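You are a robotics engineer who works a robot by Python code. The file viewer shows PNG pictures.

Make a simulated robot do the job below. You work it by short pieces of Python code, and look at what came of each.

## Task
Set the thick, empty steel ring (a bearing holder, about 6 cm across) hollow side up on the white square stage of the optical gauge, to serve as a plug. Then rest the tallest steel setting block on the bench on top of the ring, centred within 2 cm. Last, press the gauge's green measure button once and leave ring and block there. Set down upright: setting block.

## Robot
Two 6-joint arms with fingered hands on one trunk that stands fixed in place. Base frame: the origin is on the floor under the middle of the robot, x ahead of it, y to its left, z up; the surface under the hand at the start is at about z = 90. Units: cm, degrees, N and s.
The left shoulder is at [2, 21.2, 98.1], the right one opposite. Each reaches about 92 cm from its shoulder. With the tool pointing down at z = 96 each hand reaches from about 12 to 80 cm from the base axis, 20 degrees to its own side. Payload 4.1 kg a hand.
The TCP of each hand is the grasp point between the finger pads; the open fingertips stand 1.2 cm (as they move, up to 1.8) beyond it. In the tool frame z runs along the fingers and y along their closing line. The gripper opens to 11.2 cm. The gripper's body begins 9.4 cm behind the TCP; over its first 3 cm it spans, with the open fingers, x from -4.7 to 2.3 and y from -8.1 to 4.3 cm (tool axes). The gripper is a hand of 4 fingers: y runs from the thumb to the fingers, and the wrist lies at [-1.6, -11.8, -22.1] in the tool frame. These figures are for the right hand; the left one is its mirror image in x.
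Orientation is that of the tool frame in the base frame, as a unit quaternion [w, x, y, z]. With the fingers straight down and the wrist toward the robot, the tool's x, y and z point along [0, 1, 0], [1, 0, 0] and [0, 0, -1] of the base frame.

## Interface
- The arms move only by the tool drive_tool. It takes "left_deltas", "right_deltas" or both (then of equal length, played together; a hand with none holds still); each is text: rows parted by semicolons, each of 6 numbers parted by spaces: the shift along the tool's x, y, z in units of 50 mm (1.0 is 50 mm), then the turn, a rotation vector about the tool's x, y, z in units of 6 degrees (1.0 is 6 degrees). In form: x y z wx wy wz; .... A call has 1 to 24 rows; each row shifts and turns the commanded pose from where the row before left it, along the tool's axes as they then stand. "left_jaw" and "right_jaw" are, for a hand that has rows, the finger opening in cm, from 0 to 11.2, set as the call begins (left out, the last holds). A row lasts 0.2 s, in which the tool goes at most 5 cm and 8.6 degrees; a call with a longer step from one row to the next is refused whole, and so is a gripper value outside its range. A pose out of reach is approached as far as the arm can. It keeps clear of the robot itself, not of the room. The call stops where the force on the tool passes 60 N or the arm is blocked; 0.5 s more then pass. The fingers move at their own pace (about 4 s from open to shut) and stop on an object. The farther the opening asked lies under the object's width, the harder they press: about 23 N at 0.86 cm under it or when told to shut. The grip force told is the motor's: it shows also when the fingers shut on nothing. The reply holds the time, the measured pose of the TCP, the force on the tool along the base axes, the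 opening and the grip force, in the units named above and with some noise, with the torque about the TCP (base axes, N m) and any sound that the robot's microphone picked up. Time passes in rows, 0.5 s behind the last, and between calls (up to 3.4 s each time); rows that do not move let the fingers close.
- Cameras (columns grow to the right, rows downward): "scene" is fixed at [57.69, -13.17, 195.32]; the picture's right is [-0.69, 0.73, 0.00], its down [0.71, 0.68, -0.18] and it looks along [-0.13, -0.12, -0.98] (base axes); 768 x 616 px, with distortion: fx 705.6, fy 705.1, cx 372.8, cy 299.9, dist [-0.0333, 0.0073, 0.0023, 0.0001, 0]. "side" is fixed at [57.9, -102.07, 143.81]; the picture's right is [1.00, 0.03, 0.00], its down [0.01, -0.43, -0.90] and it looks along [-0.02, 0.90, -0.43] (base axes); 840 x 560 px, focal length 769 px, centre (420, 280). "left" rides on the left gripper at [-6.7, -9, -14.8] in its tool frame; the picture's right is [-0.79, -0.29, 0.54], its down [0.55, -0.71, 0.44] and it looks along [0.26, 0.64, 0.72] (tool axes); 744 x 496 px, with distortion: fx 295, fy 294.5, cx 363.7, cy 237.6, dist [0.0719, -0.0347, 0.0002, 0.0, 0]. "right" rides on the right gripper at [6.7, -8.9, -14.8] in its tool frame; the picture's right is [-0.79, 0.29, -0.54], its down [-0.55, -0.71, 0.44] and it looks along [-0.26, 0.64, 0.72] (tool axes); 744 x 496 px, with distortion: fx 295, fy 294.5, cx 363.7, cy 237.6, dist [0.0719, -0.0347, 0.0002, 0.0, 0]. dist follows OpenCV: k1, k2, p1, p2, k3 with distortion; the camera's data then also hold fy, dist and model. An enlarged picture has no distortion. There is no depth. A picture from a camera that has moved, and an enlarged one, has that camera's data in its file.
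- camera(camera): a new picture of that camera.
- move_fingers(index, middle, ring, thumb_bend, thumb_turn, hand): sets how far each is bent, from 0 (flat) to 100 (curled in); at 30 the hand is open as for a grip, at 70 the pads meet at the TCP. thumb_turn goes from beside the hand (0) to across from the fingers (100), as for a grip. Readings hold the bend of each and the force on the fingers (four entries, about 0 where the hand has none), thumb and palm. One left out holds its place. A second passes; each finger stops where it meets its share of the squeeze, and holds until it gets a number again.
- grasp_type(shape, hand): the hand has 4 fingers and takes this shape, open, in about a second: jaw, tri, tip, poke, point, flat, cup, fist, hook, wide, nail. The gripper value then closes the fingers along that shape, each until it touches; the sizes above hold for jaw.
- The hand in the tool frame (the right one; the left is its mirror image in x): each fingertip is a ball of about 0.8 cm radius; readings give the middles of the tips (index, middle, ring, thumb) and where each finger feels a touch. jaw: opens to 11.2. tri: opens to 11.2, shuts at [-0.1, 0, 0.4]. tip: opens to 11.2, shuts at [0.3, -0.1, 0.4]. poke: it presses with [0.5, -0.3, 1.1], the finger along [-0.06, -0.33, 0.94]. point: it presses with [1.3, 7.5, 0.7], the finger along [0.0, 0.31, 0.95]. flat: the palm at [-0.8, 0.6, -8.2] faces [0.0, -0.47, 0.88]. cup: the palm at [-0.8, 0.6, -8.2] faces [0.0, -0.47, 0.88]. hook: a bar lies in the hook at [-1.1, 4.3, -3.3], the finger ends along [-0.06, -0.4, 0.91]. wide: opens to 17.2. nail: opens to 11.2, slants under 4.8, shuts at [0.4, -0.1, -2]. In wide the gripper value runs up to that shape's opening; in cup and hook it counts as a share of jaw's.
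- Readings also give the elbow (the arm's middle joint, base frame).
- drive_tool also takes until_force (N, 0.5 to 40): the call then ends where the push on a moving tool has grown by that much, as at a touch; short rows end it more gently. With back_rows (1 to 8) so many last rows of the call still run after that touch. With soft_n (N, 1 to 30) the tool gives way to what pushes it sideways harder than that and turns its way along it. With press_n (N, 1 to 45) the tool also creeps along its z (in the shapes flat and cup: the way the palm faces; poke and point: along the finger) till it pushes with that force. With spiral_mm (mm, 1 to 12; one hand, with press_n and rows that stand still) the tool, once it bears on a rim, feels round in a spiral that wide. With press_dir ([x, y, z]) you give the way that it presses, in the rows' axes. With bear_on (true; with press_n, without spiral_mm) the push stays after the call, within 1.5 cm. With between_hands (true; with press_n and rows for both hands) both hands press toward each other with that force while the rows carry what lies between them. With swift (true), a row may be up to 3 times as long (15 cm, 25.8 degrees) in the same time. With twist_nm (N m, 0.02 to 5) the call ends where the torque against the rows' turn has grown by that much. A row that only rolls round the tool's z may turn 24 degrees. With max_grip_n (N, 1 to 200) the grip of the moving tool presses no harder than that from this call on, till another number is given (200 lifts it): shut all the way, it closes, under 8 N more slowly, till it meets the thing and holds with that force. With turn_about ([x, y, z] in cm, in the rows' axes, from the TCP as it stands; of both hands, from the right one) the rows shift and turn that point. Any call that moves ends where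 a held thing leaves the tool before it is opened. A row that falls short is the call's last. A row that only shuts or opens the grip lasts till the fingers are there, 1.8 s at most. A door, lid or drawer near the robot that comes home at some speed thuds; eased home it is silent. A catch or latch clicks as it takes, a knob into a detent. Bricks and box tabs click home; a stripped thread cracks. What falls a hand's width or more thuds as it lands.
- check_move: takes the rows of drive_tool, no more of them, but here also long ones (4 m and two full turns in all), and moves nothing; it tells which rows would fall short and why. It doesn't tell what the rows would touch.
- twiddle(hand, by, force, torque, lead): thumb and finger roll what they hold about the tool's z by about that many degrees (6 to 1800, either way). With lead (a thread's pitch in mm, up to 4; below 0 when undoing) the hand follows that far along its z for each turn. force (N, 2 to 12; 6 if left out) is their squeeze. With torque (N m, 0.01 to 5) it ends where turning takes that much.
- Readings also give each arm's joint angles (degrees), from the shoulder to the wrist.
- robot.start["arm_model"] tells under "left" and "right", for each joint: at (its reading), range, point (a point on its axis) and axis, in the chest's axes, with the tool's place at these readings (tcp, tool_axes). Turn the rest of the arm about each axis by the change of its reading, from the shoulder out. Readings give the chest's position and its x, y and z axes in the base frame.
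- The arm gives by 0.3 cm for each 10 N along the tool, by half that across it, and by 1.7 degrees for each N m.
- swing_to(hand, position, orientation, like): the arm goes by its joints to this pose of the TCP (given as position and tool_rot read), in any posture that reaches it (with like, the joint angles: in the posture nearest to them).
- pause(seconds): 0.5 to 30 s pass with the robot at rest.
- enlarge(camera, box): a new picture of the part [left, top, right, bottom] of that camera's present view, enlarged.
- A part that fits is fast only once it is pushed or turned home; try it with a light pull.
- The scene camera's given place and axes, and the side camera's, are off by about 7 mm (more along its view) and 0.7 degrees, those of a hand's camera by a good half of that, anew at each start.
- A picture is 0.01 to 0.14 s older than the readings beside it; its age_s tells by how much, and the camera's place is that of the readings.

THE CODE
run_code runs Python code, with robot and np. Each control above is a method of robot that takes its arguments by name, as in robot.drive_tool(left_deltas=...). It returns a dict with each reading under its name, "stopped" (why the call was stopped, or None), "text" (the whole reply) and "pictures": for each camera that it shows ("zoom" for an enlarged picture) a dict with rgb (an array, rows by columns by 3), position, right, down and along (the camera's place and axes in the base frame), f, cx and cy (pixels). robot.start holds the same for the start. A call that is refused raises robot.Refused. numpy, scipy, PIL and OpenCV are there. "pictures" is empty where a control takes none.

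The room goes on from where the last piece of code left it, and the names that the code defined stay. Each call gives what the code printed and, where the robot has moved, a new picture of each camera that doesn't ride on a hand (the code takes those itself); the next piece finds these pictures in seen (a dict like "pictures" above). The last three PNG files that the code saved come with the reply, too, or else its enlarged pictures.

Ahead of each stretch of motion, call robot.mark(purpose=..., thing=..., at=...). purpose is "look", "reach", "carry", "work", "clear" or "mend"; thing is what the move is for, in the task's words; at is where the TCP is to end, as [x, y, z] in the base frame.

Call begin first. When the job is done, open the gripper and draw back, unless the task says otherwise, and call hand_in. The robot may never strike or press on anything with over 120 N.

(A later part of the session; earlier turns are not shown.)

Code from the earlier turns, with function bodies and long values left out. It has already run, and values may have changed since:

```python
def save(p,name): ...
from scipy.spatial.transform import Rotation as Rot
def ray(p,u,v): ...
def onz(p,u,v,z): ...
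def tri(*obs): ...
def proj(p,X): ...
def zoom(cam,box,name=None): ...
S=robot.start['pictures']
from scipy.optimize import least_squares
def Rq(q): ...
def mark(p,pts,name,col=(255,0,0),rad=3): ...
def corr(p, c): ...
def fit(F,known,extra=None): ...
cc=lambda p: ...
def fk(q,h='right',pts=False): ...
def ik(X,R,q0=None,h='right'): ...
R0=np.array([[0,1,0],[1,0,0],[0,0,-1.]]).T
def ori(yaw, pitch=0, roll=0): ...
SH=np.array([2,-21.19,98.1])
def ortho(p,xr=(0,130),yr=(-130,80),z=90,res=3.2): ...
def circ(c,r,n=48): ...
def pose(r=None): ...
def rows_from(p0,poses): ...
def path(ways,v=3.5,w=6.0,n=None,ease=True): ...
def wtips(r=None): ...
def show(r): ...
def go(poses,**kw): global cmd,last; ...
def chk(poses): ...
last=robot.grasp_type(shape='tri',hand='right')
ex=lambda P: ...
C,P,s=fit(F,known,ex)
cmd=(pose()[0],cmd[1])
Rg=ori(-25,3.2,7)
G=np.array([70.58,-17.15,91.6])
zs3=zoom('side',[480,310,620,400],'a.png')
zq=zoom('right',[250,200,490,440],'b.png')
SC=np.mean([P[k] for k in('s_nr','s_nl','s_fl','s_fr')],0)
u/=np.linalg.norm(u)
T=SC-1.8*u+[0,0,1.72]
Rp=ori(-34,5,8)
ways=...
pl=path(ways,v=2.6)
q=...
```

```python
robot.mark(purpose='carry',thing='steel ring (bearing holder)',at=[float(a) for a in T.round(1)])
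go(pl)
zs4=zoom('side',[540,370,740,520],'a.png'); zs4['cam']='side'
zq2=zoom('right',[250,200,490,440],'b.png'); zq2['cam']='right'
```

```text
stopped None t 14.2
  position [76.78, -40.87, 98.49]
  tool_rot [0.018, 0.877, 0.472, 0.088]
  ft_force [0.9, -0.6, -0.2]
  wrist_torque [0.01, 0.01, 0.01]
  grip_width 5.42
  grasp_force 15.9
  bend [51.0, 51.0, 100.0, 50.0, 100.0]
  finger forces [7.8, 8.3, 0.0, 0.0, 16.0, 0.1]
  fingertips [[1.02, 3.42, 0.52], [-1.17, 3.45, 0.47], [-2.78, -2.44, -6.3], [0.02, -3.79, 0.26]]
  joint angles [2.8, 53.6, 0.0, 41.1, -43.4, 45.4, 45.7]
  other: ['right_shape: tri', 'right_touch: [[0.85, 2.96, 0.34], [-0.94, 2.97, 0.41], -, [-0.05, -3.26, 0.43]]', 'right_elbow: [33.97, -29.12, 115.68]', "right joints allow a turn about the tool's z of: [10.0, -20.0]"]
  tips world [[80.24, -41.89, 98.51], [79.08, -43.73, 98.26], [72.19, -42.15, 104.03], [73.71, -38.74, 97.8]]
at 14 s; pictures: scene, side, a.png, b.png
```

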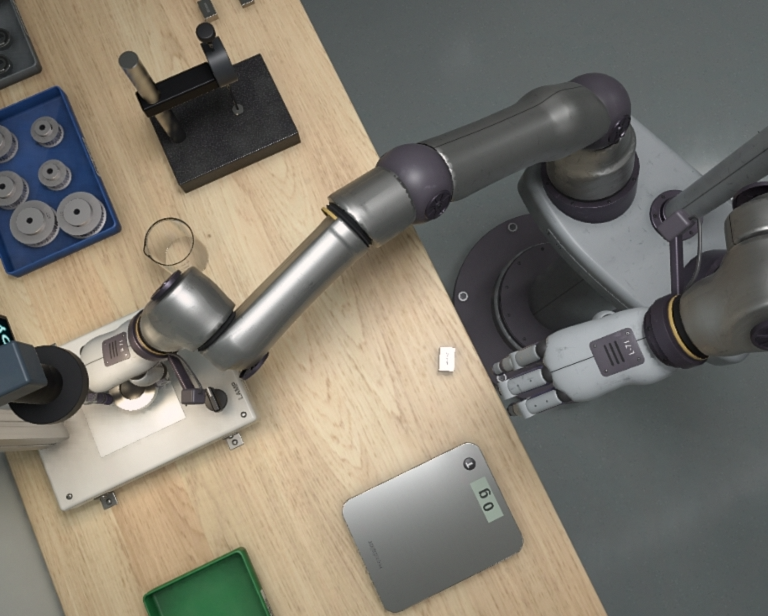

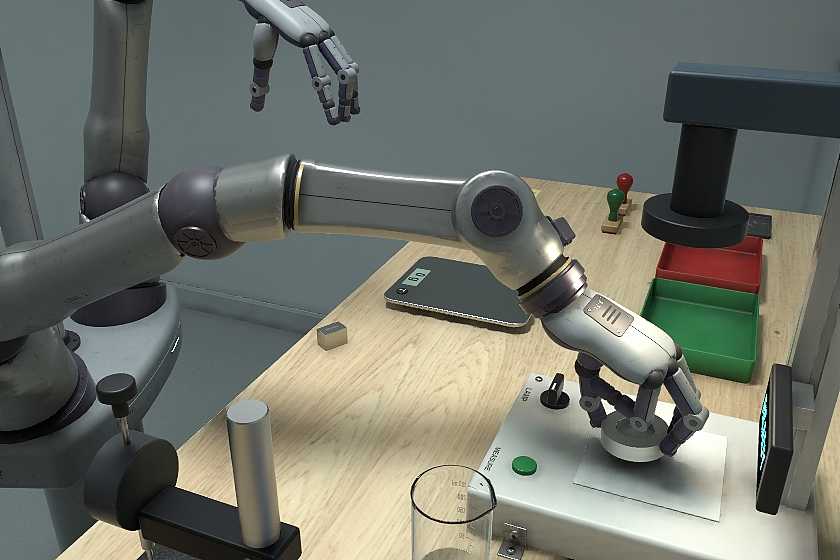

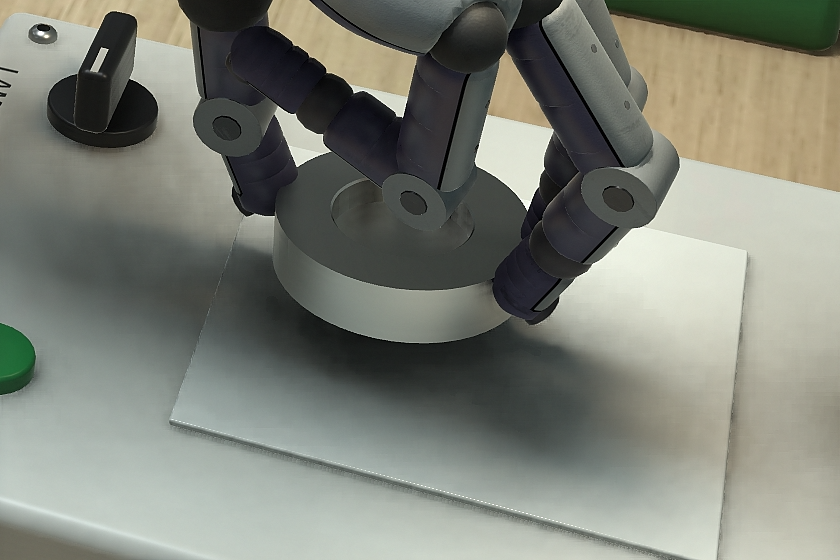

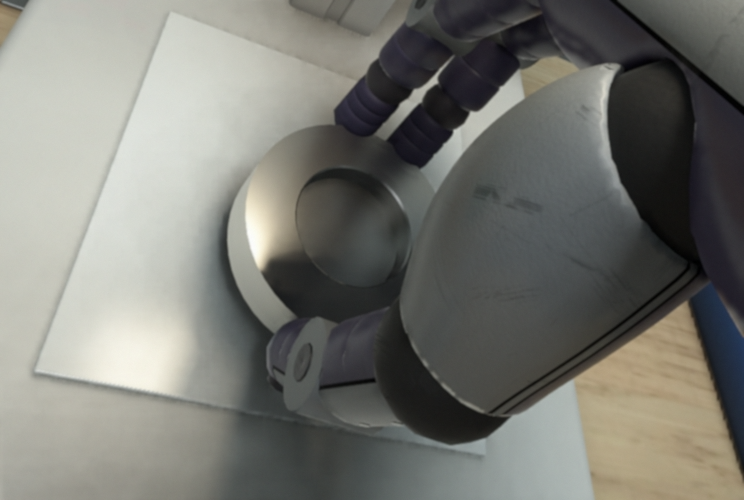

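```python
T2=np.array([77.5,-40.8,96.35])
go([(np.array([77.3,-40.8,97.7]),ori(-34,5.7,7.8)),(np.array([77.45,-40.8,97.1]),ori(-34,5,7.6)),(np.array([77.5,-40.8,96.85]),ori(-34,4.8,7.5)),(np.array([77.5,-40.8,96.6]),ori(-34,4.7,7.5)),(T2,ori(-34,4.7,7.5))],until_force=4.5)
zs4=zoom('side',[540,370,740,520],'a.png'); zs4['cam']='side'
zq2=zoom('right',[250,200,490,440],'b.png'); zq2['cam']='right'
```

```text
stopped stopped in row 5 (right hand): the force on the tool changed by as much as was asked; the commanded pose now lies on the row's line, as far along as the tool got t 16.3
  position [77.28, -40.92, 96.9]
  tool_rot [0.006, 0.879, 0.471, 0.076]
  ft_force [-0.6, 0.1, 2.2]
  wrist_torque [0.04, 0.06, 0.01]
  grip_width 5.42
  grasp_force 16.1
  bend [50.0, 51.0, 100.0, 50.0, 100.0]
  finger forces [7.9, 8.4, 0.0, 0.0, 15.9, 0.0]
  fingertips [[1.02, 3.42, 0.52], [-1.17, 3.45, 0.47], [-2.78, -2.44, -6.3], [0.02, -3.79, 0.26]]
  joint angles [3.0, 60.3, 0.0, 27.4, -38.1, 52.3, 38.5]
  other: ['right_shape: tri', 'right_touch: [[0.81, 3.05, 0.49], [-0.93, 2.99, 0.43], -, [-0.01, -3.25, 0.35]]', 'right_elbow: [36.0, -28.07, 111.91]', "right joints allow a turn about the tool's z of: [0.0, -20.0]", "stopped in row 5 (right hand): the force on the tool changed by as much as was asked; the commanded pose now lies on the row's line, as far along as the tool got"]
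  tips world [[80.74, -41.95, 96.8], [79.56, -43.78, 96.57], [72.87, -42.25, 102.57], [74.19, -38.78, 96.33]]
at 16 s; pictures: scene, side, a.png, b.png
```

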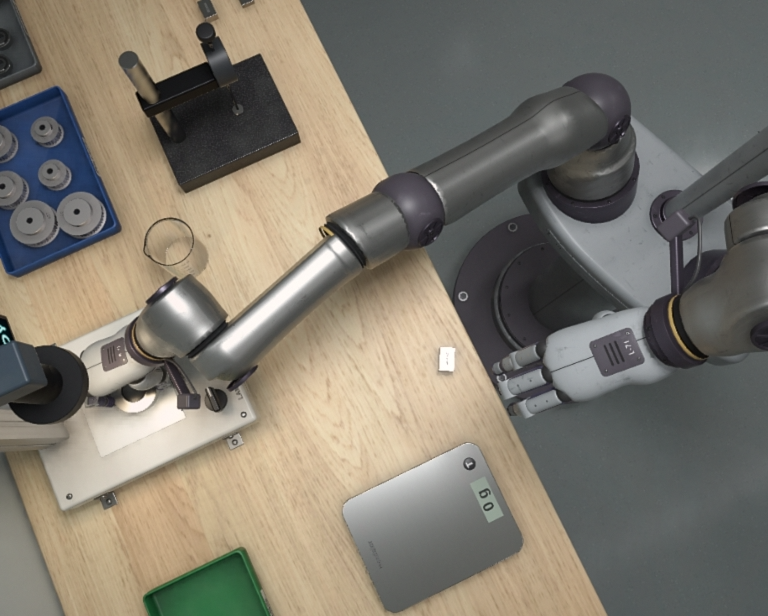

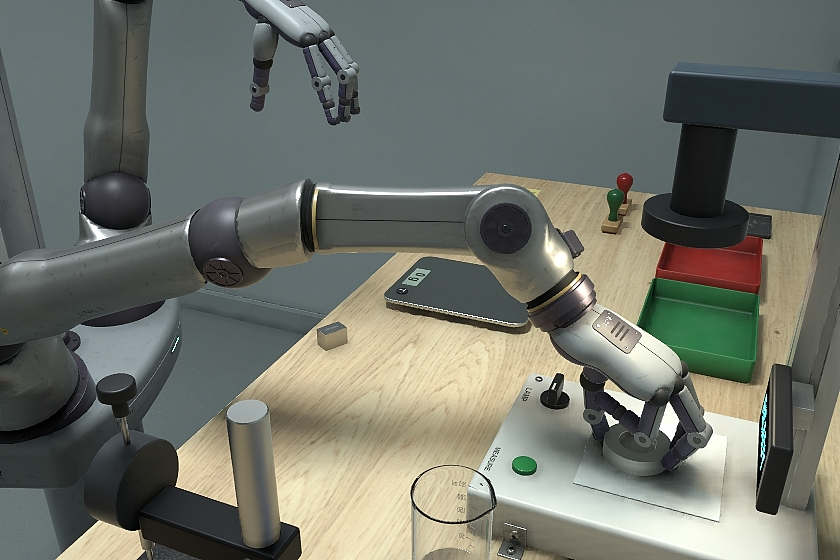

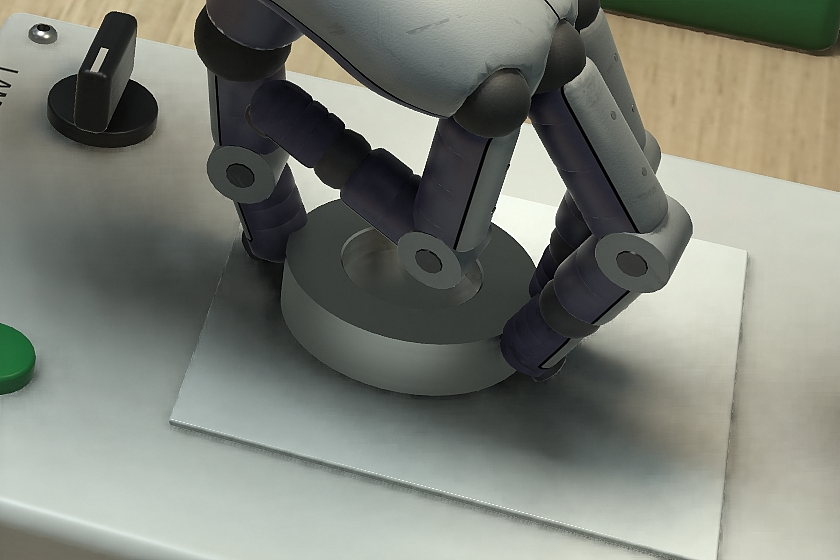

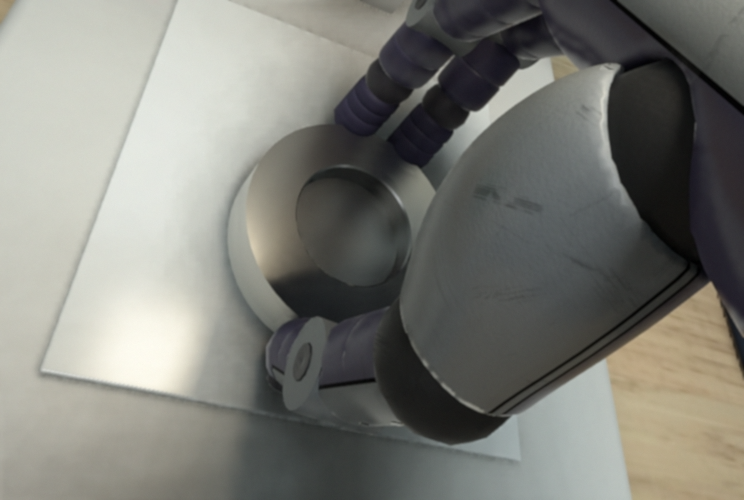

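```python
X0,Rr=cmd
up=(X0+[-.35,.1,4.3],ori(-33,9,8))
robot.mark(purpose='clear',thing='steel ring (bearing holder)',at=[float(a) for a in up[0].round(1)])
go([cmd]*3+path([cmd,up],n=5),right_jaw=7.9)
zr5=zoom('right',[230,220,440,400],'a.png'); zr5['cam']='right'
BC=np.mean([P[k] for k in('b1','b2','b3','b4')],0); d=(P['b4']+P['b3']-P['b1']-P['b2']); byaw=np.degrees(np.arctan2(d[1],d[0])); print(BC,byaw)
Rb=ori(byaw,10,8)
GB=BC-Rb@[-.08,-.05,.35]; GB[2]=91.85; print(GB)
preb=(GB+[0,0,5],Rb)
pl=path([cmd,(np.array([71.5,-36.5,103.2]),ori(-25,10,8)),(np.array([58,-25,103.2]),ori(5,10,8)),(GB+[2.2,-2,7.5],ori(byaw-3,10,8)),preb],v=3.6,w=7)
q=last['right_joint angles']
for X,R in pl+[(GB,Rb)]:
    q,e=ik(X,R,q); J=fk(q,pts=True)[2]
    print(X,q.round(0),round(e,2),'wrist',J[5].round(0),'elbow',J[3].round(0))
chk(pl+[(GB,Rb)])
```

```text
stopped None t 19.2
  position [77.26, -40.76, 101.16]
  tool_rot [0.034, 0.872, 0.479, 0.097]
  ft_force [-0.7, 0.5, 0.9]
  wrist_torque [-0.01, 0.03, 0.01]
  grip_width 8.03
  grasp_force 0.0
  bend [42.0, 42.0, 94.0, 41.0, 99.0]
  finger forces [0.0, 0.0, 0.0, 0.1, 0.1, 0.0]
  fingertips [[0.99, 4.7, 0.54], [-1.15, 4.68, 0.54], [-2.73, -2.07, -4.49], [-0.09, -4.89, 0.39]]
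  joint angles [1.9, 53.3, 0.0, 38.1, -43.1, 46.3, 43.5]
  other: ['right_shape: tri', 'right_elbow: [33.94, -28.93, 115.99]', "right joints allow a turn about the tool's z of: [10.0, -20.0]"]
  tips world [[81.78, -42.44, 101.48], [80.65, -44.23, 101.19], [73.21, -42.09, 104.87], [73.24, -38.19, 100.02]]
[ 43.11 -11.96  92.48] 39.700481931047875
[ 43.08 -11.94  91.85]
[ 76.01 -40.1  101.65] [  2.  48.   0.  50. -47.  41.  48.] 0.0 wrist [ 61. -36. 121.] elbow [ 32. -30. 119.]
[ 74.05 -38.55 102.6 ] [  1.  41.   0.  62. -50.  36.  52.] 0.0 wrist [ 58. -35. 122.] elbow [ 29. -30. 122.]
[ 71.41 -36.43 103.2 ] [  0.  35.   0.  75. -55.  31.  57.] 0.0 wrist [ 55. -34. 123.] elbow [ 26. -31. 125.]
[ 68.75 -34.22 103.2 ] [ -0.  29.   0.  85. -56.  25.  55.] 0.0 wrist [ 53. -34. 123.] elbow [ 23. -32. 127.]
[ 66.08 -31.96 103.2 ] [ -1.  25.   0.  93. -55.  21.  52.] 0.0 wrist [ 50. -33. 123.] elbow [ 21. -32. 128.]
[ 63.41 -29.66 103.2 ] [ -2.  21.   0.  99. -51.  18.  46.] 0.0 wrist [ 48. -32. 123.] elbow [ 19. -32. 130.]
[ 60.74 -27.37 103.2 ] [ -4.  18.   0. 103. -44.  16.  37.] 0.0 wrist [ 45. -32. 122.] elbow [ 17. -32. 131.]
[ 58.11 -25.09 103.2 ] [ -6.  15.   0. 107. -34.  15.  24.] 0.0 wrist [ 43. -31. 122.] elbow [ 15. -32. 131.]
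[ 55.45 -22.8  103.02] [ -8.  13.   0. 108. -20.  16.   8.] 0.0 wrist [ 41. -30. 122.] elbow [ 14. -32. 132.]
[ 52.75 -20.48 102.47] [-10.  11.   0. 110.  -8.  17.  -7.] 0.0 wrist [ 39. -30. 122.] elbow [ 12. -32. 132.]
[ 50.09 -18.17 101.63] [-11.  10.   0. 112.   4.  19. -21.] 0.0 wrist [ 38. -29. 121.] elbow [ 12. -32. 133.]
[ 47.56 -15.97 100.57] [-12.   9.   0. 114.  13.  20. -34.] 0.0 wrist [ 37. -28. 120.] elbow [ 11. -32. 133.]
[ 45.25 -13.92  99.33] [-13.   9.   0. 116.  22.  22. -46.] 0.0 wrist [ 36. -27. 119.] elbow [ 11. -32. 133.]
[ 43.74 -12.55  97.75] [-13.   9.   0. 119.  27.  20. -52.] 0.0 wrist [ 35. -26. 117.] elbow [ 11. -31. 133.]
[ 43.08 -11.94  96.85] [-14.  10.   0. 120.  30.  19. -56.] 0.0 wrist [ 34. -25. 116.] elbow [ 12. -31. 133.]
[ 43.08 -11.94  91.85] [ -8.  16.   0. 121.  50.  16. -80.] 0.0 wrist [ 34. -25. 111.] elbow [ 15. -31. 132.]
every row is in reach
right fingertips at the last pose, as now bent (base frame): [[46.2, -8.0, 92.1], [47.6, -9.6, 91.9], [43.2, -16.1, 95.3], [39.6, -14.8, 90.4]]
at 19 s; pictures: scene, side, a.png
```

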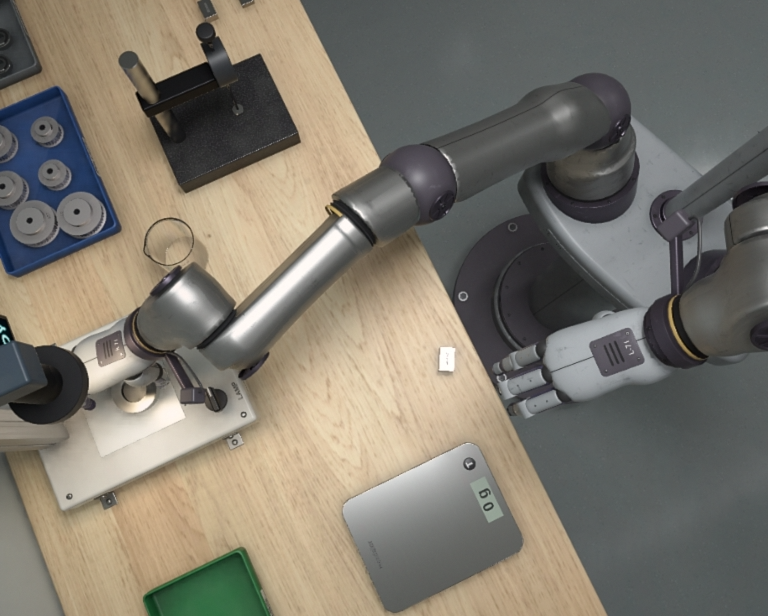

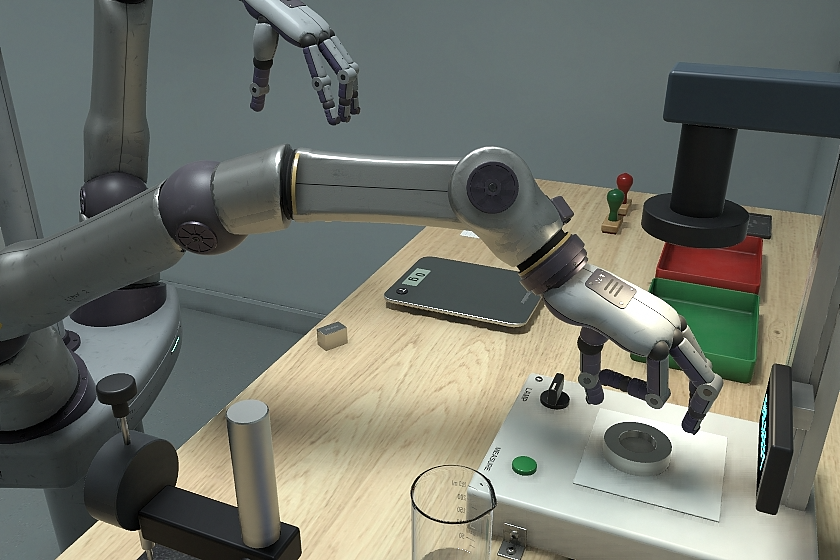

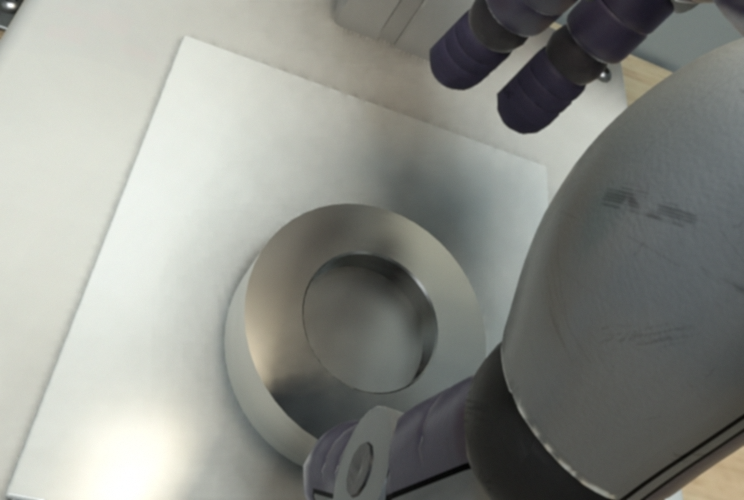

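```python
Rb=ori(byaw,8,8)
GB=BC-Rb@[-.08,-.05,.35]; GB[2]=92.05
preb=(GB+[0,0,4.5],Rb)
robot.mark(purpose='reach',thing='tallest steel setting block',at=[float(a) for a in GB.round(1)])
pl=path([cmd,(np.array([71.5,-36.5,103.2]),ori(-25,9,8)),(np.array([58,-25,103.2]),ori(5,8,8)),(GB+[2.2,-2,7.0],ori(byaw-3,8,8)),preb],v=3.4,w=6.5)
go(pl,right_jaw=5.6)
pb=robot.camera(camera='right')['pictures']['right']; pb['cam']='right'
uv=proj(cc(pb),BC)[0]; print(uv)
zb=zoom('right',[uv[0]-75,uv[1]-50,uv[0]+75,uv[1]+50]); zb['cam']='right'
mark(cc(zb),np.r_[[P[k] for k in('b1','b2','b3','b4','b1b','b2b')],wtips()],'a.png')
zt6=zoom('scene',[80,335,210,460],'b.png'); zt6['cam']='scene'
zs6=zoom('side',[570,400,710,495],'c.png'); zs6['cam']='side'
```

```text
stopped None t 22.8
  position [43.1, -11.53, 96.26]
  tool_rot [-0.031, 0.418, 0.904, 0.091]
  ft_force [-0.6, -0.5, -0.4]
  wrist_torque [-0.01, 0.0, -0.02]
  grip_width 5.6
  grasp_force 0.1
  bend [50.0, 50.0, 94.0, 50.0, 100.0]
  finger forces [0.0, 0.1, 0.1, 0.0, 0.1, 0.0]
  fingertips [[0.94, 3.6, 0.41], [-1.1, 3.6, 0.43], [-2.73, -2.07, -4.49], [0.02, -3.69, 0.29]]
  joint angles [-15.2, 11.0, 0.0, 120.2, 23.9, 18.2, -48.7]
  other: ['right_shape: tri', 'right_elbow: [12.4, -30.95, 132.44]', "right joints allow a turn about the tool's z of: [0.0, -140.0]"]
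  tips world [[45.24, -8.46, 96.48], [46.56, -9.99, 96.19], [43.21, -15.74, 100.02], [40.29, -13.8, 95.47]]
[339.77 334.94]
at 23 s; pictures: scene, side, a.png, b.png, c.png
```

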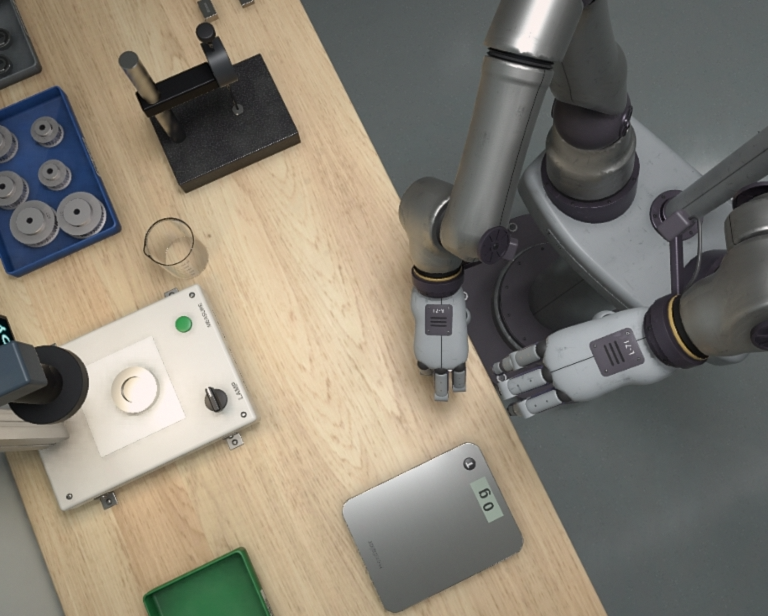

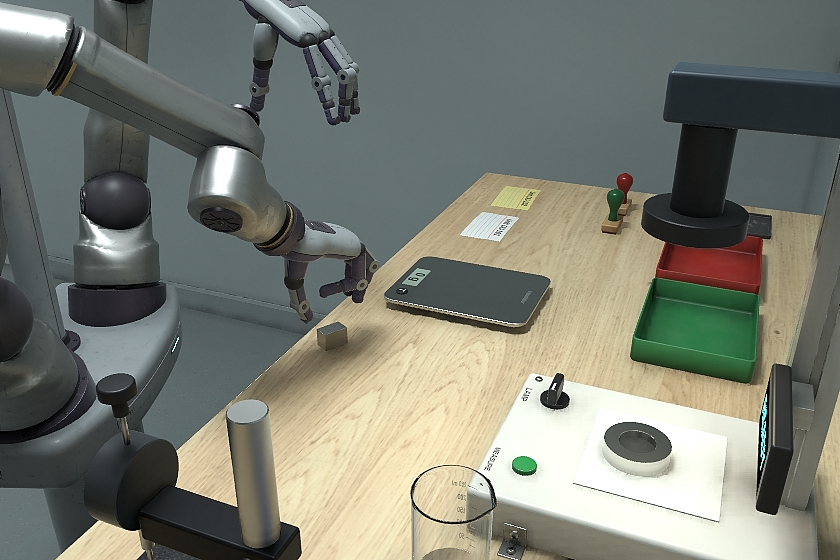

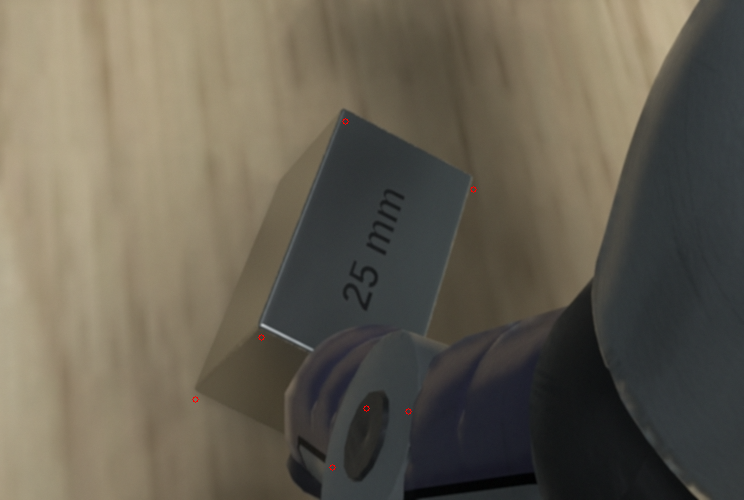

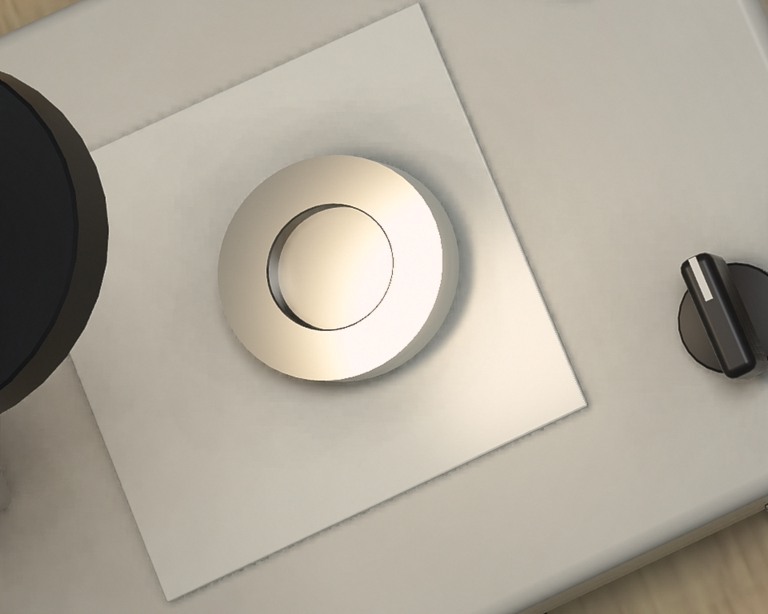

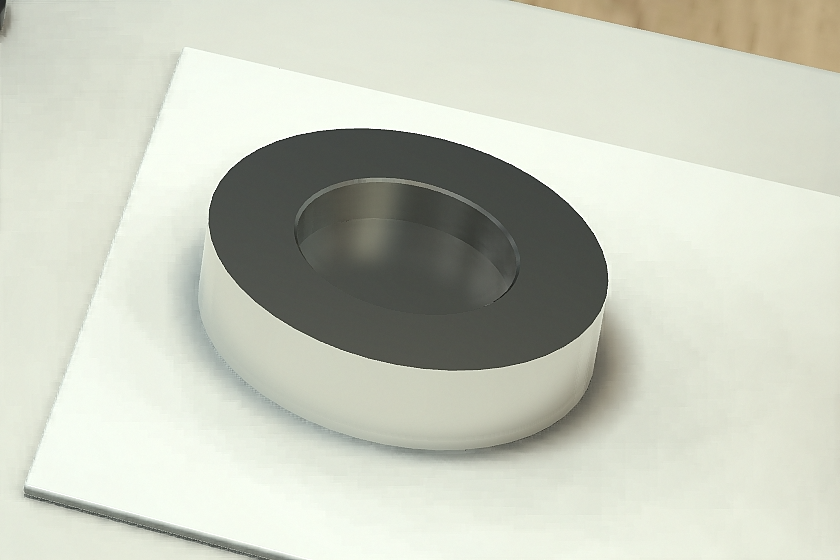

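```python
r=robot.camera(camera='right'); print(r['text']); 
# tool pose implied by a hand picture
X00,R00=pose(robot.start); A0=np.c_[S['right']['right'],S['right']['down'],S['right']['along']]
Atool=R00.T@A0; ptool=R00.T@(S['right']['position']-X00); print(ptool)
def toolpose(p):
    A=np.c_[p['right'],p['down'],p['along']]; R=A@np.linalg.inv(Atool); return p['position']-R@ptool,R
print(toolpose(zb)[0],toolpose(r['pictures']['right'])[0],pose()[0])
def ypr(R): 
    a=Rot.from_matrix(R@R0.T).as_euler('ZYX',degrees=True); return np.array([a[0],-a[1],a[2]])
print(ypr(pose()[1]))
for z in (92.4,92.5):
    c2,c3,c4=[onz(cc(zb),*uv,z) for uv in((260,325),(342,108),(473,177))]
    print(z,c2,c3,c4,'centre',(c2+c4)/2,np.linalg.norm(c3-c2),np.linalg.norm(c4-c3),np.degrees(np.arctan2(*(c3-c2)[1::-1])))
print('ring',tri((cc(zt6),330.5,267),(cc(zs6),407.5,245)),onz(cc(zr5),372,321,96.85),onz(cc(zt6),330.5,267,96.85))
zf2=zoom('right',[290,210,440,310]); zf2['cam']='right'; print(proj(cc(zf2),wtips())); mark(cc(zf2),wtips(),'a.png')
```

```text
taken
[  6.59  -8.99 -14.83]
[ 43.07 -11.53  96.34] [ 43.07 -11.53  96.34] [ 43.1  -11.53  96.26]
[39.84  7.96  7.66]
92.4 [ 41.2  -12.07  92.4 ] [43.84 -9.83 92.4 ] [ 45.27 -11.52  92.4 ] centre [ 43.24 -11.79  92.4 ] 3.4587683360736885 2.213135248384085 40.429198117909465
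92.5 [ 41.15 -12.08  92.5 ] [43.77 -9.85 92.5 ] [ 45.19 -11.53  92.5 ] centre [ 43.17 -11.81  92.5 ] 3.4393669162388547 2.2007210124673966 40.42919811790936
ring (array([ 77.34, -40.67,  96.7 ]), [0.01, 0.01]) [ 76.99 -40.79  96.85] [ 77.32 -40.63  96.85]
[[367.7  219.01]
 [481.48 299.25]
 [777.91 671.51]
 [238.53 771.09]]
at 23 s; pictures: a.png
```

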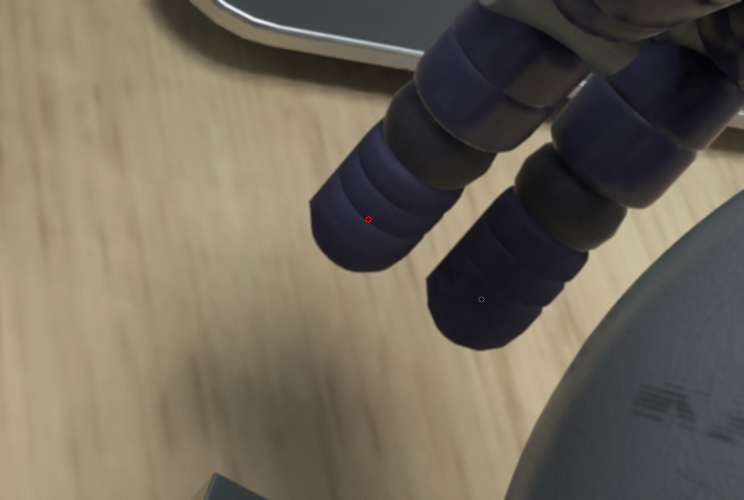

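```python
BC=np.array([43.16,-11.85,92.5]); Rb=ori(40.2,8,7.7)
GB=BC-Rb@[-.1,-.03,.42]; GB[2]=92.08
cmd=(np.array([43.085,-11.53,96.3]),pose()[1])
go(path([cmd,(GB+[0,0,1.8],Rb),(GB,Rb)],n=5),until_force=3.5)
zb2=zoom('right',[280,235,445,375]); zb2['cam']='right'; save(zb2,'a.png')
zs7=zoom('side',[280,290,400,370],'b.png'); zs7['cam']='side'
print(GB,toolpose(zb2)[0])
```

```text
stopped None t 25.0
  position [43.31, -12.23, 92.23]
  tool_rot [-0.031, 0.418, 0.904, 0.091]
  ft_force [0.5, -0.3, -0.4]
  wrist_torque [-0.01, 0.02, -0.01]
  grip_width 5.6
  grasp_force 0.0
  bend [50.0, 50.0, 94.0, 50.0, 100.0]
  finger forces [0.0, 0.0, 0.0, 0.0, 0.1, 0.1]
  fingertips [[0.94, 3.6, 0.41], [-1.1, 3.6, 0.43], [-2.73, -2.07, -4.49], [0.02, -3.69, 0.29]]
  joint angles [-10.4, 15.2, 0.0, 120.8, 38.7, 15.9, -67.5]
  other: ['right_shape: tri', 'right_elbow: [15.26, -30.92, 131.6]', "right joints allow a turn about the tool's z of: [0.0, -140.0]"]
  tips world [[45.45, -9.16, 92.45], [46.77, -10.69, 92.16], [43.42, -16.44, 95.99], [40.5, -14.5, 91.44]]
[ 43.11 -11.84  92.08] [ 43.19 -12.09  92.34]
at 25 s; pictures: scene, side, a.png, b.png
```

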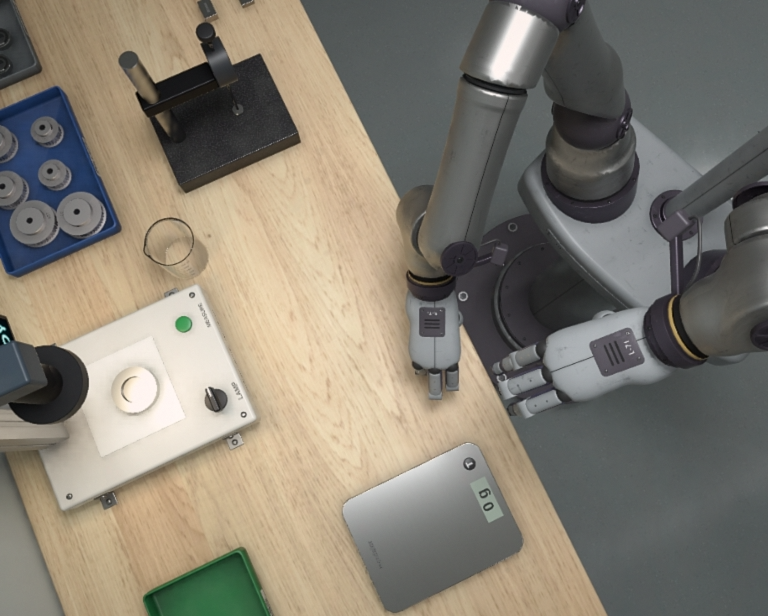

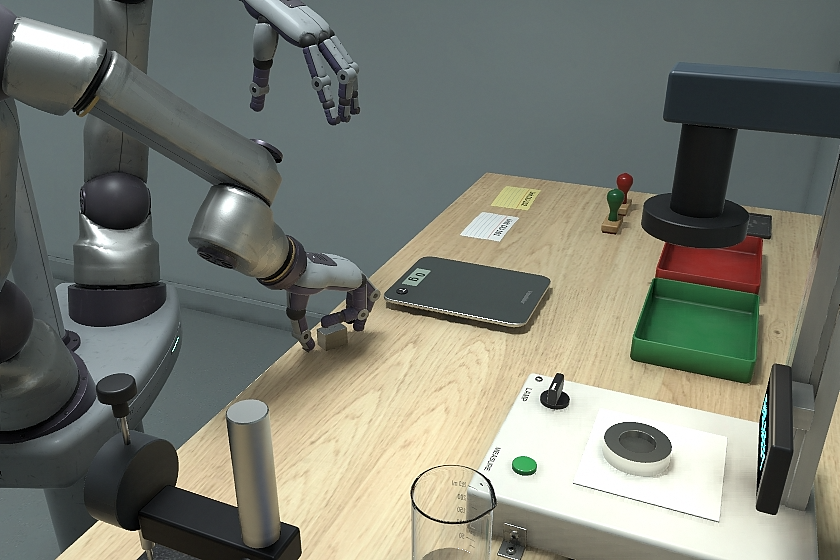

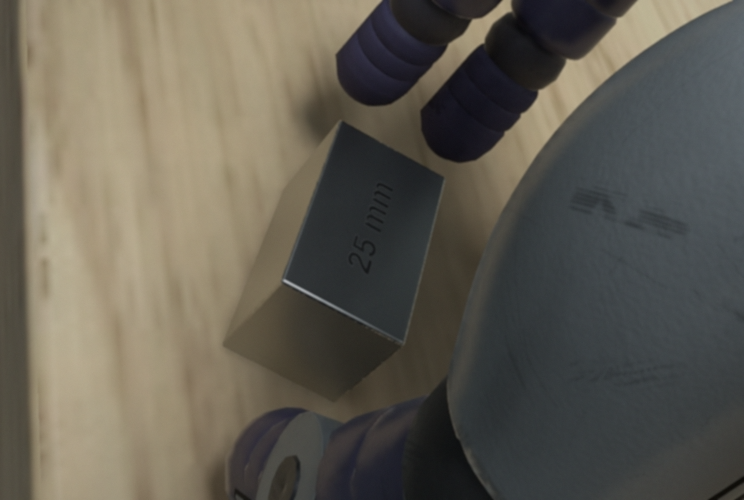

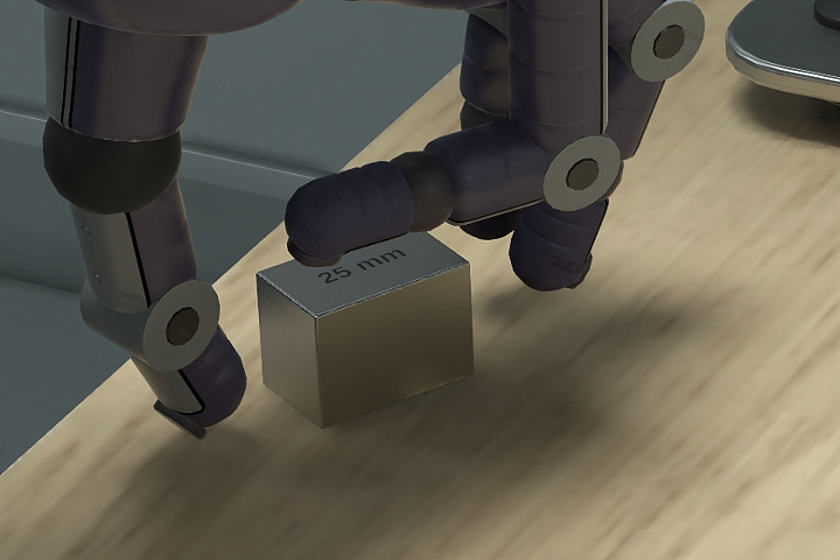

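```python
L,Wd,H=3.48,2.2,2.5
BM={'1':[-L/2,-Wd/2,0],'2':[-L/2,Wd/2,0],'3':[L/2,Wd/2,0],'4':[L/2,-Wd/2,0]}
for k in list(BM): BM[k+'b']=BM[k][:2]+[-H]
def fitblock(obs,x0,free=False):
    def res(x):
        R=Rot.from_euler('ZYX',[x[3],x[4],x[5]],degrees=True).as_matrix()
        o=[(proj(cc(p),x[:3]+R@BM[k])[0]-uv)*np.linalg.norm(x[:3]-p['position'])/p['f']/.03 for p,k,uv in obs]
        return np.r_[np.concatenate(o),x[4:]*(0.01 if free else 50)]
    s=least_squares(res,np.r_[x0,0,0]); return s.x,2*s.cost
ob=[(zb2,'1',(403,345)),(zb2,'2',(283,280)),(zb2,'3',(340,120)),(zb2,'4',(445,178)),(zb2,'2b',(222,344)),(zb2,'1b',(333,401))]
x,c=fitblock(ob,np.r_[BC,40]); print(x,c); print(fitblock(ob,np.r_[BC,40],True))
Xt,Rt=toolpose(zb2); print('block top centre in tool',Rt.T@(x[:3]-Xt),'at grip height',Rt.T@(x[:3]-[0,0,.75]-Xt), ypr(Rt))
print(proj(cc(zs7),Xt+np.array(last['right_fingertips'])@Rt.T), proj(cc(zs7),[P['b1'],P['b4']]))
```

```text
[ 43.34 -11.75  92.38  39.85  -0.     0.  ] 1.6400906625472156
(array([ 43.34, -11.75,  92.38,  40.07,  -0.31,   0.43]), np.float64(0.8083878692780765))
block top centre in tool [0.17 0.34 0.03] at grip height [0.07 0.24 0.76] [39.74  7.93  7.62]
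[[494.61 192.39]
 [553.51 244.09]
 [328.51 211.27]
 [203.23 369.71]] [[315.26 316.15]
 [467.28 262.04]]
at 25 s; pictures: none, as the robot has not moved
```

```python
fw=np.array([np.cos(np.radians(40)),np.sin(np.radians(40)),0]); lf=np.array([-fw[1],fw[0],0])
g=(cmd[0]+.26*fw+.19*lf+[0,0,-.42],cmd[1])
go([g]*6,right_jaw=0,max_grip_n=9)
zb3=zoom('right',[280,235,445,375]); zb3['cam']='right'; save(zb3,'a.png')
zs7=zoom('side',[280,290,400,370],'b.png'); zs7['cam']='side'
print(toolpose(zb3)[0])
```

```text
stopped None t 26.7
  position [43.43, -11.95, 91.8]
  tool_rot [-0.031, 0.418, 0.903, 0.091]
  ft_force [-0.7, 0.0, 0.9]
  wrist_torque [0.0, 0.02, 0.02]
  grip_width 3.26
  grasp_force 8.7
  bend [60.0, 61.0, 96.0, 57.0, 100.0]
  finger forces [4.0, 3.5, 0.0, 0.1, 7.6, 0.0]
  fingertips [[0.77, 2.26, 0.47], [-1.15, 2.11, 0.35], [-2.69, -2.26, -5.14], [0.03, -2.62, 0.36]]
  joint angles [-10.4, 16.0, 0.0, 120.8, 40.3, 15.3, -69.2]
  other: ['right_mean force: [0.08, 0.18, 0.52]', 'right_shape: tri', 'right_touch: [[0.77, 1.56, 0.28], [-1.08, 1.61, 0.3], -, [0.05, -1.93, 0.38]]', 'right_elbow: [15.42, -30.87, 131.74]', "right joints allow a turn about the tool's z of: [0.0, -140.0]"]
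  tips world [[44.66, -9.85, 91.75], [45.79, -11.41, 91.6], [43.35, -16.38, 96.18], [41.42, -13.52, 91.09]]
[ 43.28 -11.88  91.83]
at 27 s; pictures: scene, side, a.png, b.png
```

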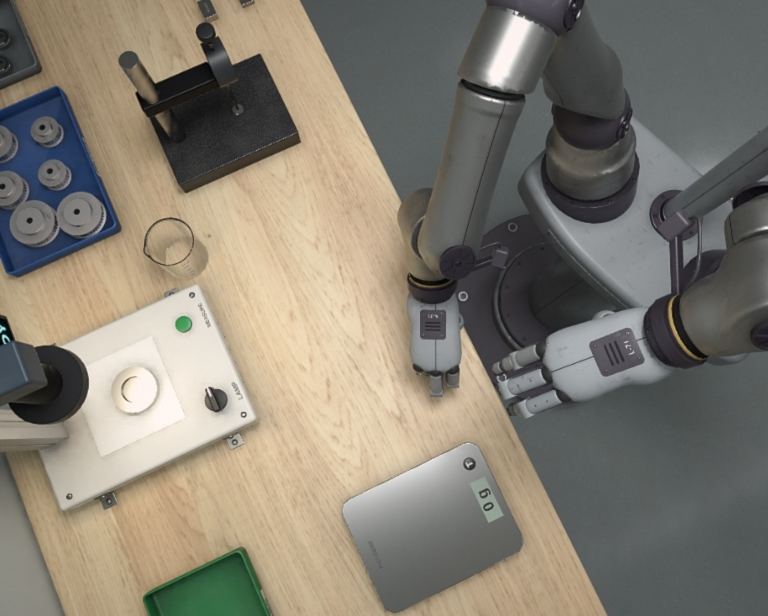

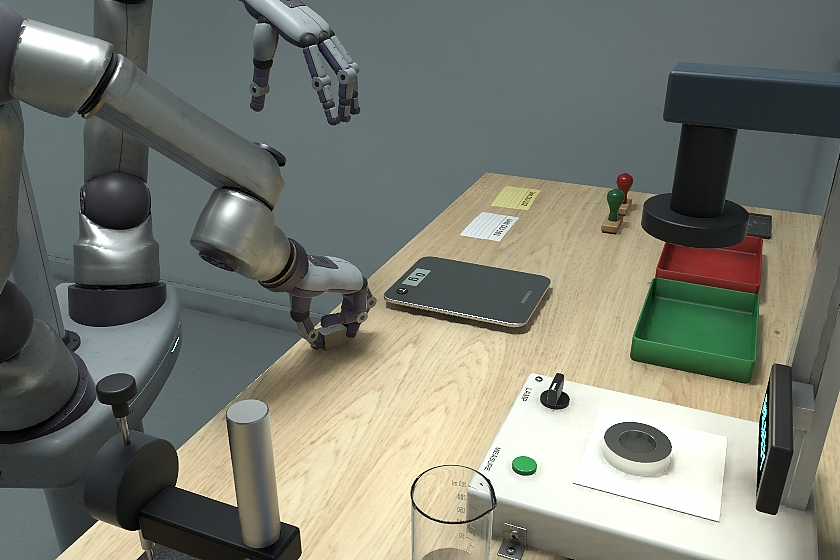

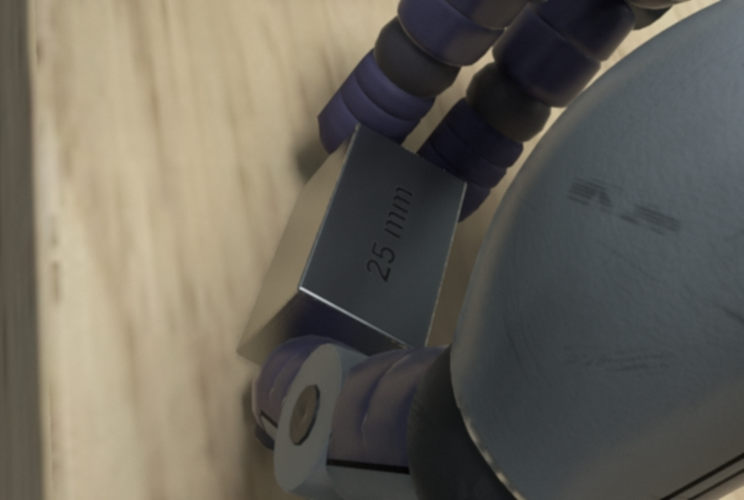

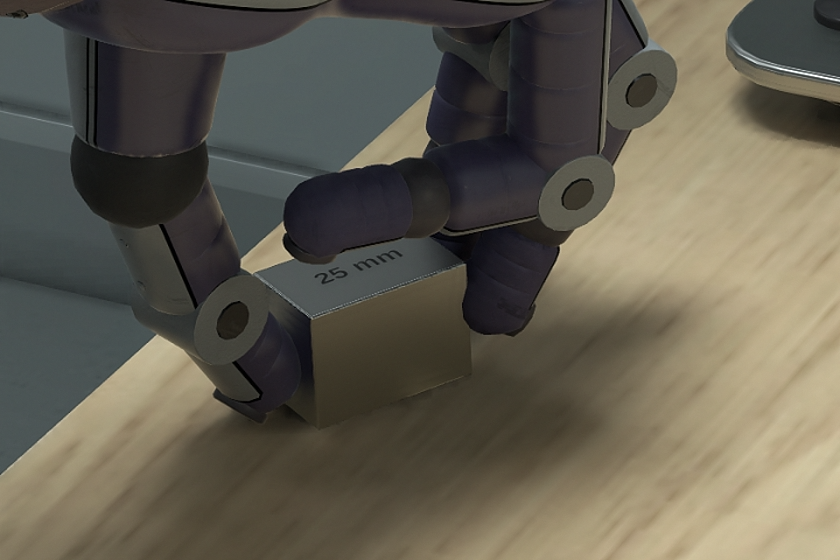

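```python
from scipy.spatial import ConvexHull
def margin(e,d,ri=1.82,L=3.46,W=2.16):
    xs,ys=np.meshgrid(np.linspace(-L/2,L/2,140),np.linspace(-W/2,W/2,90)); p=np.c_[xs.ravel(),ys.ravel()]
    r=np.linalg.norm(p+[e,d],axis=1); p=p[(r>ri)&(r<3.15)]
    return -ConvexHull(p).equations[:,2].max()
for d in (0,.4,.8,1.0,1.2,1.4): print(d,[round(margin(e,d),2) for e in (0,.1,.2,.3,.4,.6,.8)])
ob=[(zb3,'2',(300,289)),(zb3,'3',(357,124)),(zb3,'4',(466,183)),(zb3,'2b',(236,352))]
x,c=fitblock(ob,np.r_[BC,40]); Xt,Rt=toolpose(zb3); bt=Rt.T@(x[:3]-[0,0,H]-Xt); print(x,c,'bottom centre in tool',bt)
RC=np.array([77.15,-40.75,96.85])
yawp=-32; Rpb=ori(yawp,8,7.7); fw=np.array([np.cos(np.radians(yawp)),np.sin(np.radians(yawp)),0]); lf=np.array([-fw[1],fw[0],0])
TB=RC-1.1*lf-Rpb@bt; print(TB)
cmd=((pose()[0]+Xt)/2,pose()[1])
pl=path([cmd,(cmd[0]+[0,0,3],cmd[1]),(cmd[0]+[3,-2.6,7.5],ori(35,8,7.7)),(np.array([58,-25,102.5]),ori(5,8,7.7)),(np.array([71.5,-37.5,102.8]),ori(-25,8,7.7)),(TB+[-.1,0,1.4],Rpb)],v=3.0,w=6)
chk(pl+[(TB,Rpb)]); print(len(pl), ik(TB,Rpb,[2,53,0,38,-43,46,43]))
```

```text
0 [np.float64(1.08), np.float64(1.08), np.float64(1.08), np.float64(-1.18), np.float64(-1.08), np.float64(-0.88), np.float64(-0.68)]
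0.4 [np.float64(1.08), np.float64(0.32), np.float64(0.27), np.float64(0.23), np.float64(0.21), np.float64(0.21), np.float64(-0.56)]
0.8 [np.float64(0.23), np.float64(0.51), np.float64(0.43), np.float64(0.39), np.float64(0.35), np.float64(0.32), np.float64(0.33)]
1.0 [np.float64(0.42), np.float64(0.61), np.float64(0.54), np.float64(0.48), np.float64(0.44), np.float64(0.39), np.float64(0.4)]
1.2 [np.float64(0.62), np.float64(0.71), np.float64(0.63), np.float64(0.57), np.float64(0.53), np.float64(0.49), np.float64(0.47)]
1.4 [np.float64(0.81), np.float64(0.82), np.float64(0.74), np.float64(0.67), np.float64(0.63), np.float64(0.58), np.float64(0.56)]
[ 43.31 -11.88  92.35  39.76  -0.     0.  ] 2.0927684296610205 bottom centre in tool [-0.28 -0.25  1.94]
[ 76.55 -41.65  98.82]
every row is in reach
right fingertips at the last pose, as now bent (base frame): [[79.1, -41.8, 98.6], [78.0, -43.4, 98.3], [72.6, -42.8, 102.9], [74.6, -40.0, 97.9]]
19 (array([  3.87,  50.94,   0.  ,  46.39, -44.56,  41.05,  45.54]), 2.842915138157478e-11)
at 27 s; pictures: scene, side
```

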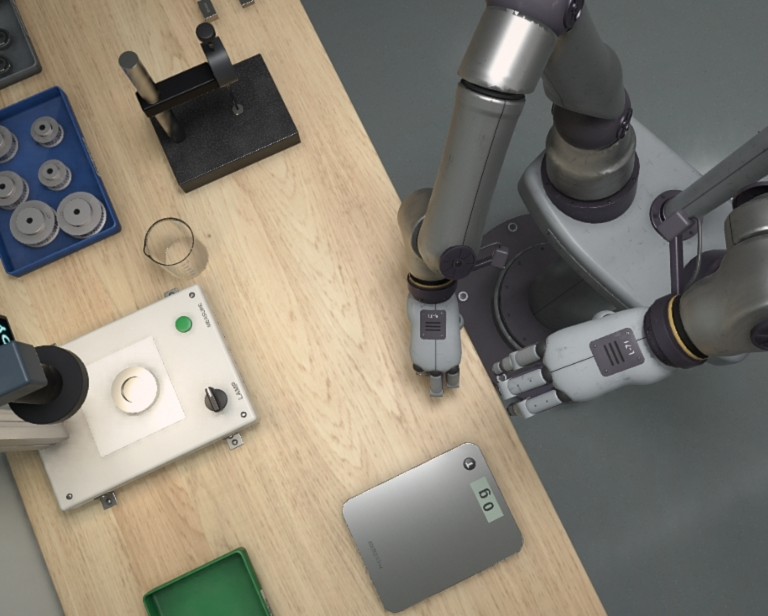

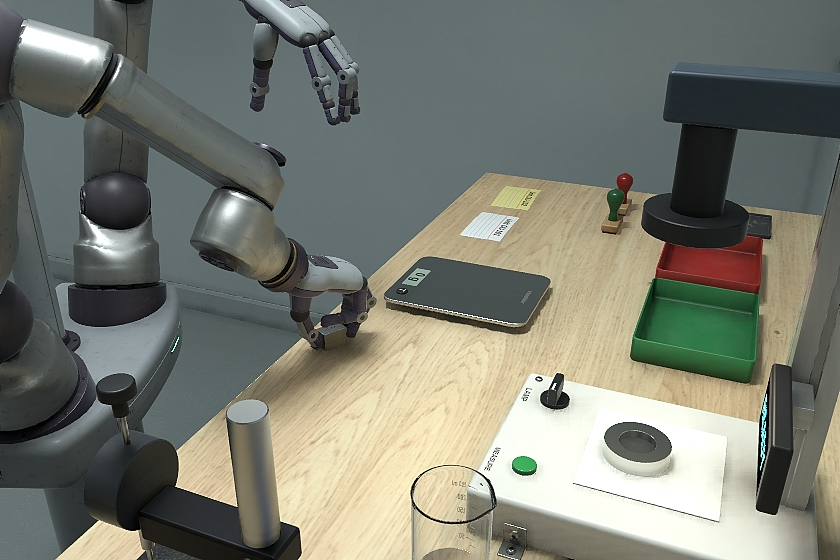

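```python
robot.mark(purpose='carry',thing='tallest steel setting block',at=[float(a) for a in TB.round(1)])
go(pl)
zb4=zoom('right',[265,235,445,385]); zb4['cam']='right'; save(zb4,'a.png')
zs8=zoom('side',[560,375,710,485],'b.png'); zs8['cam']='side'
print(toolpose(zb4)[0],cmd[0],ypr(pose()[1]))
```

```text
stopped None t 30.9
  position [76.65, -41.23, 99.92]
  tool_rot [0.023, 0.868, 0.488, 0.093]
  ft_force [0.1, 0.8, -1.1]
  wrist_torque [0.01, 0.0, 0.0]
  grip_width 2.9
  grasp_force 8.7
  bend [60.0, 60.0, 100.0, 58.0, 100.0]
  finger forces [3.5, 3.8, 0.0, 0.0, 7.4, 0.1]
  fingertips [[0.77, 2.26, 0.47], [-1.15, 2.11, 0.35], [-2.8, -2.41, -6.29], [0.03, -2.62, 0.36]]
  joint angles [3.0, 52.1, 0.0, 41.2, -41.3, 44.6, 41.8]
  other: ['right_shape: tri', 'right_touch: [[0.77, 1.65, 0.38], [-1.08, 1.54, 0.37], -, [0.01, -1.98, 0.35]]', 'right_elbow: [33.51, -29.6, 116.33]', "right joints allow a turn about the tool's z of: [10.0, -20.0]"]
  tips world [[79.03, -41.73, 99.86], [77.91, -43.29, 99.69], [72.05, -42.67, 105.39], [74.52, -39.82, 99.23]]
[ 76.6  -41.21 100.01] [ 76.45 -41.65 100.22] [-31.84   7.5    8.05]
at 31 s; pictures: scene, side, a.png, b.png
```

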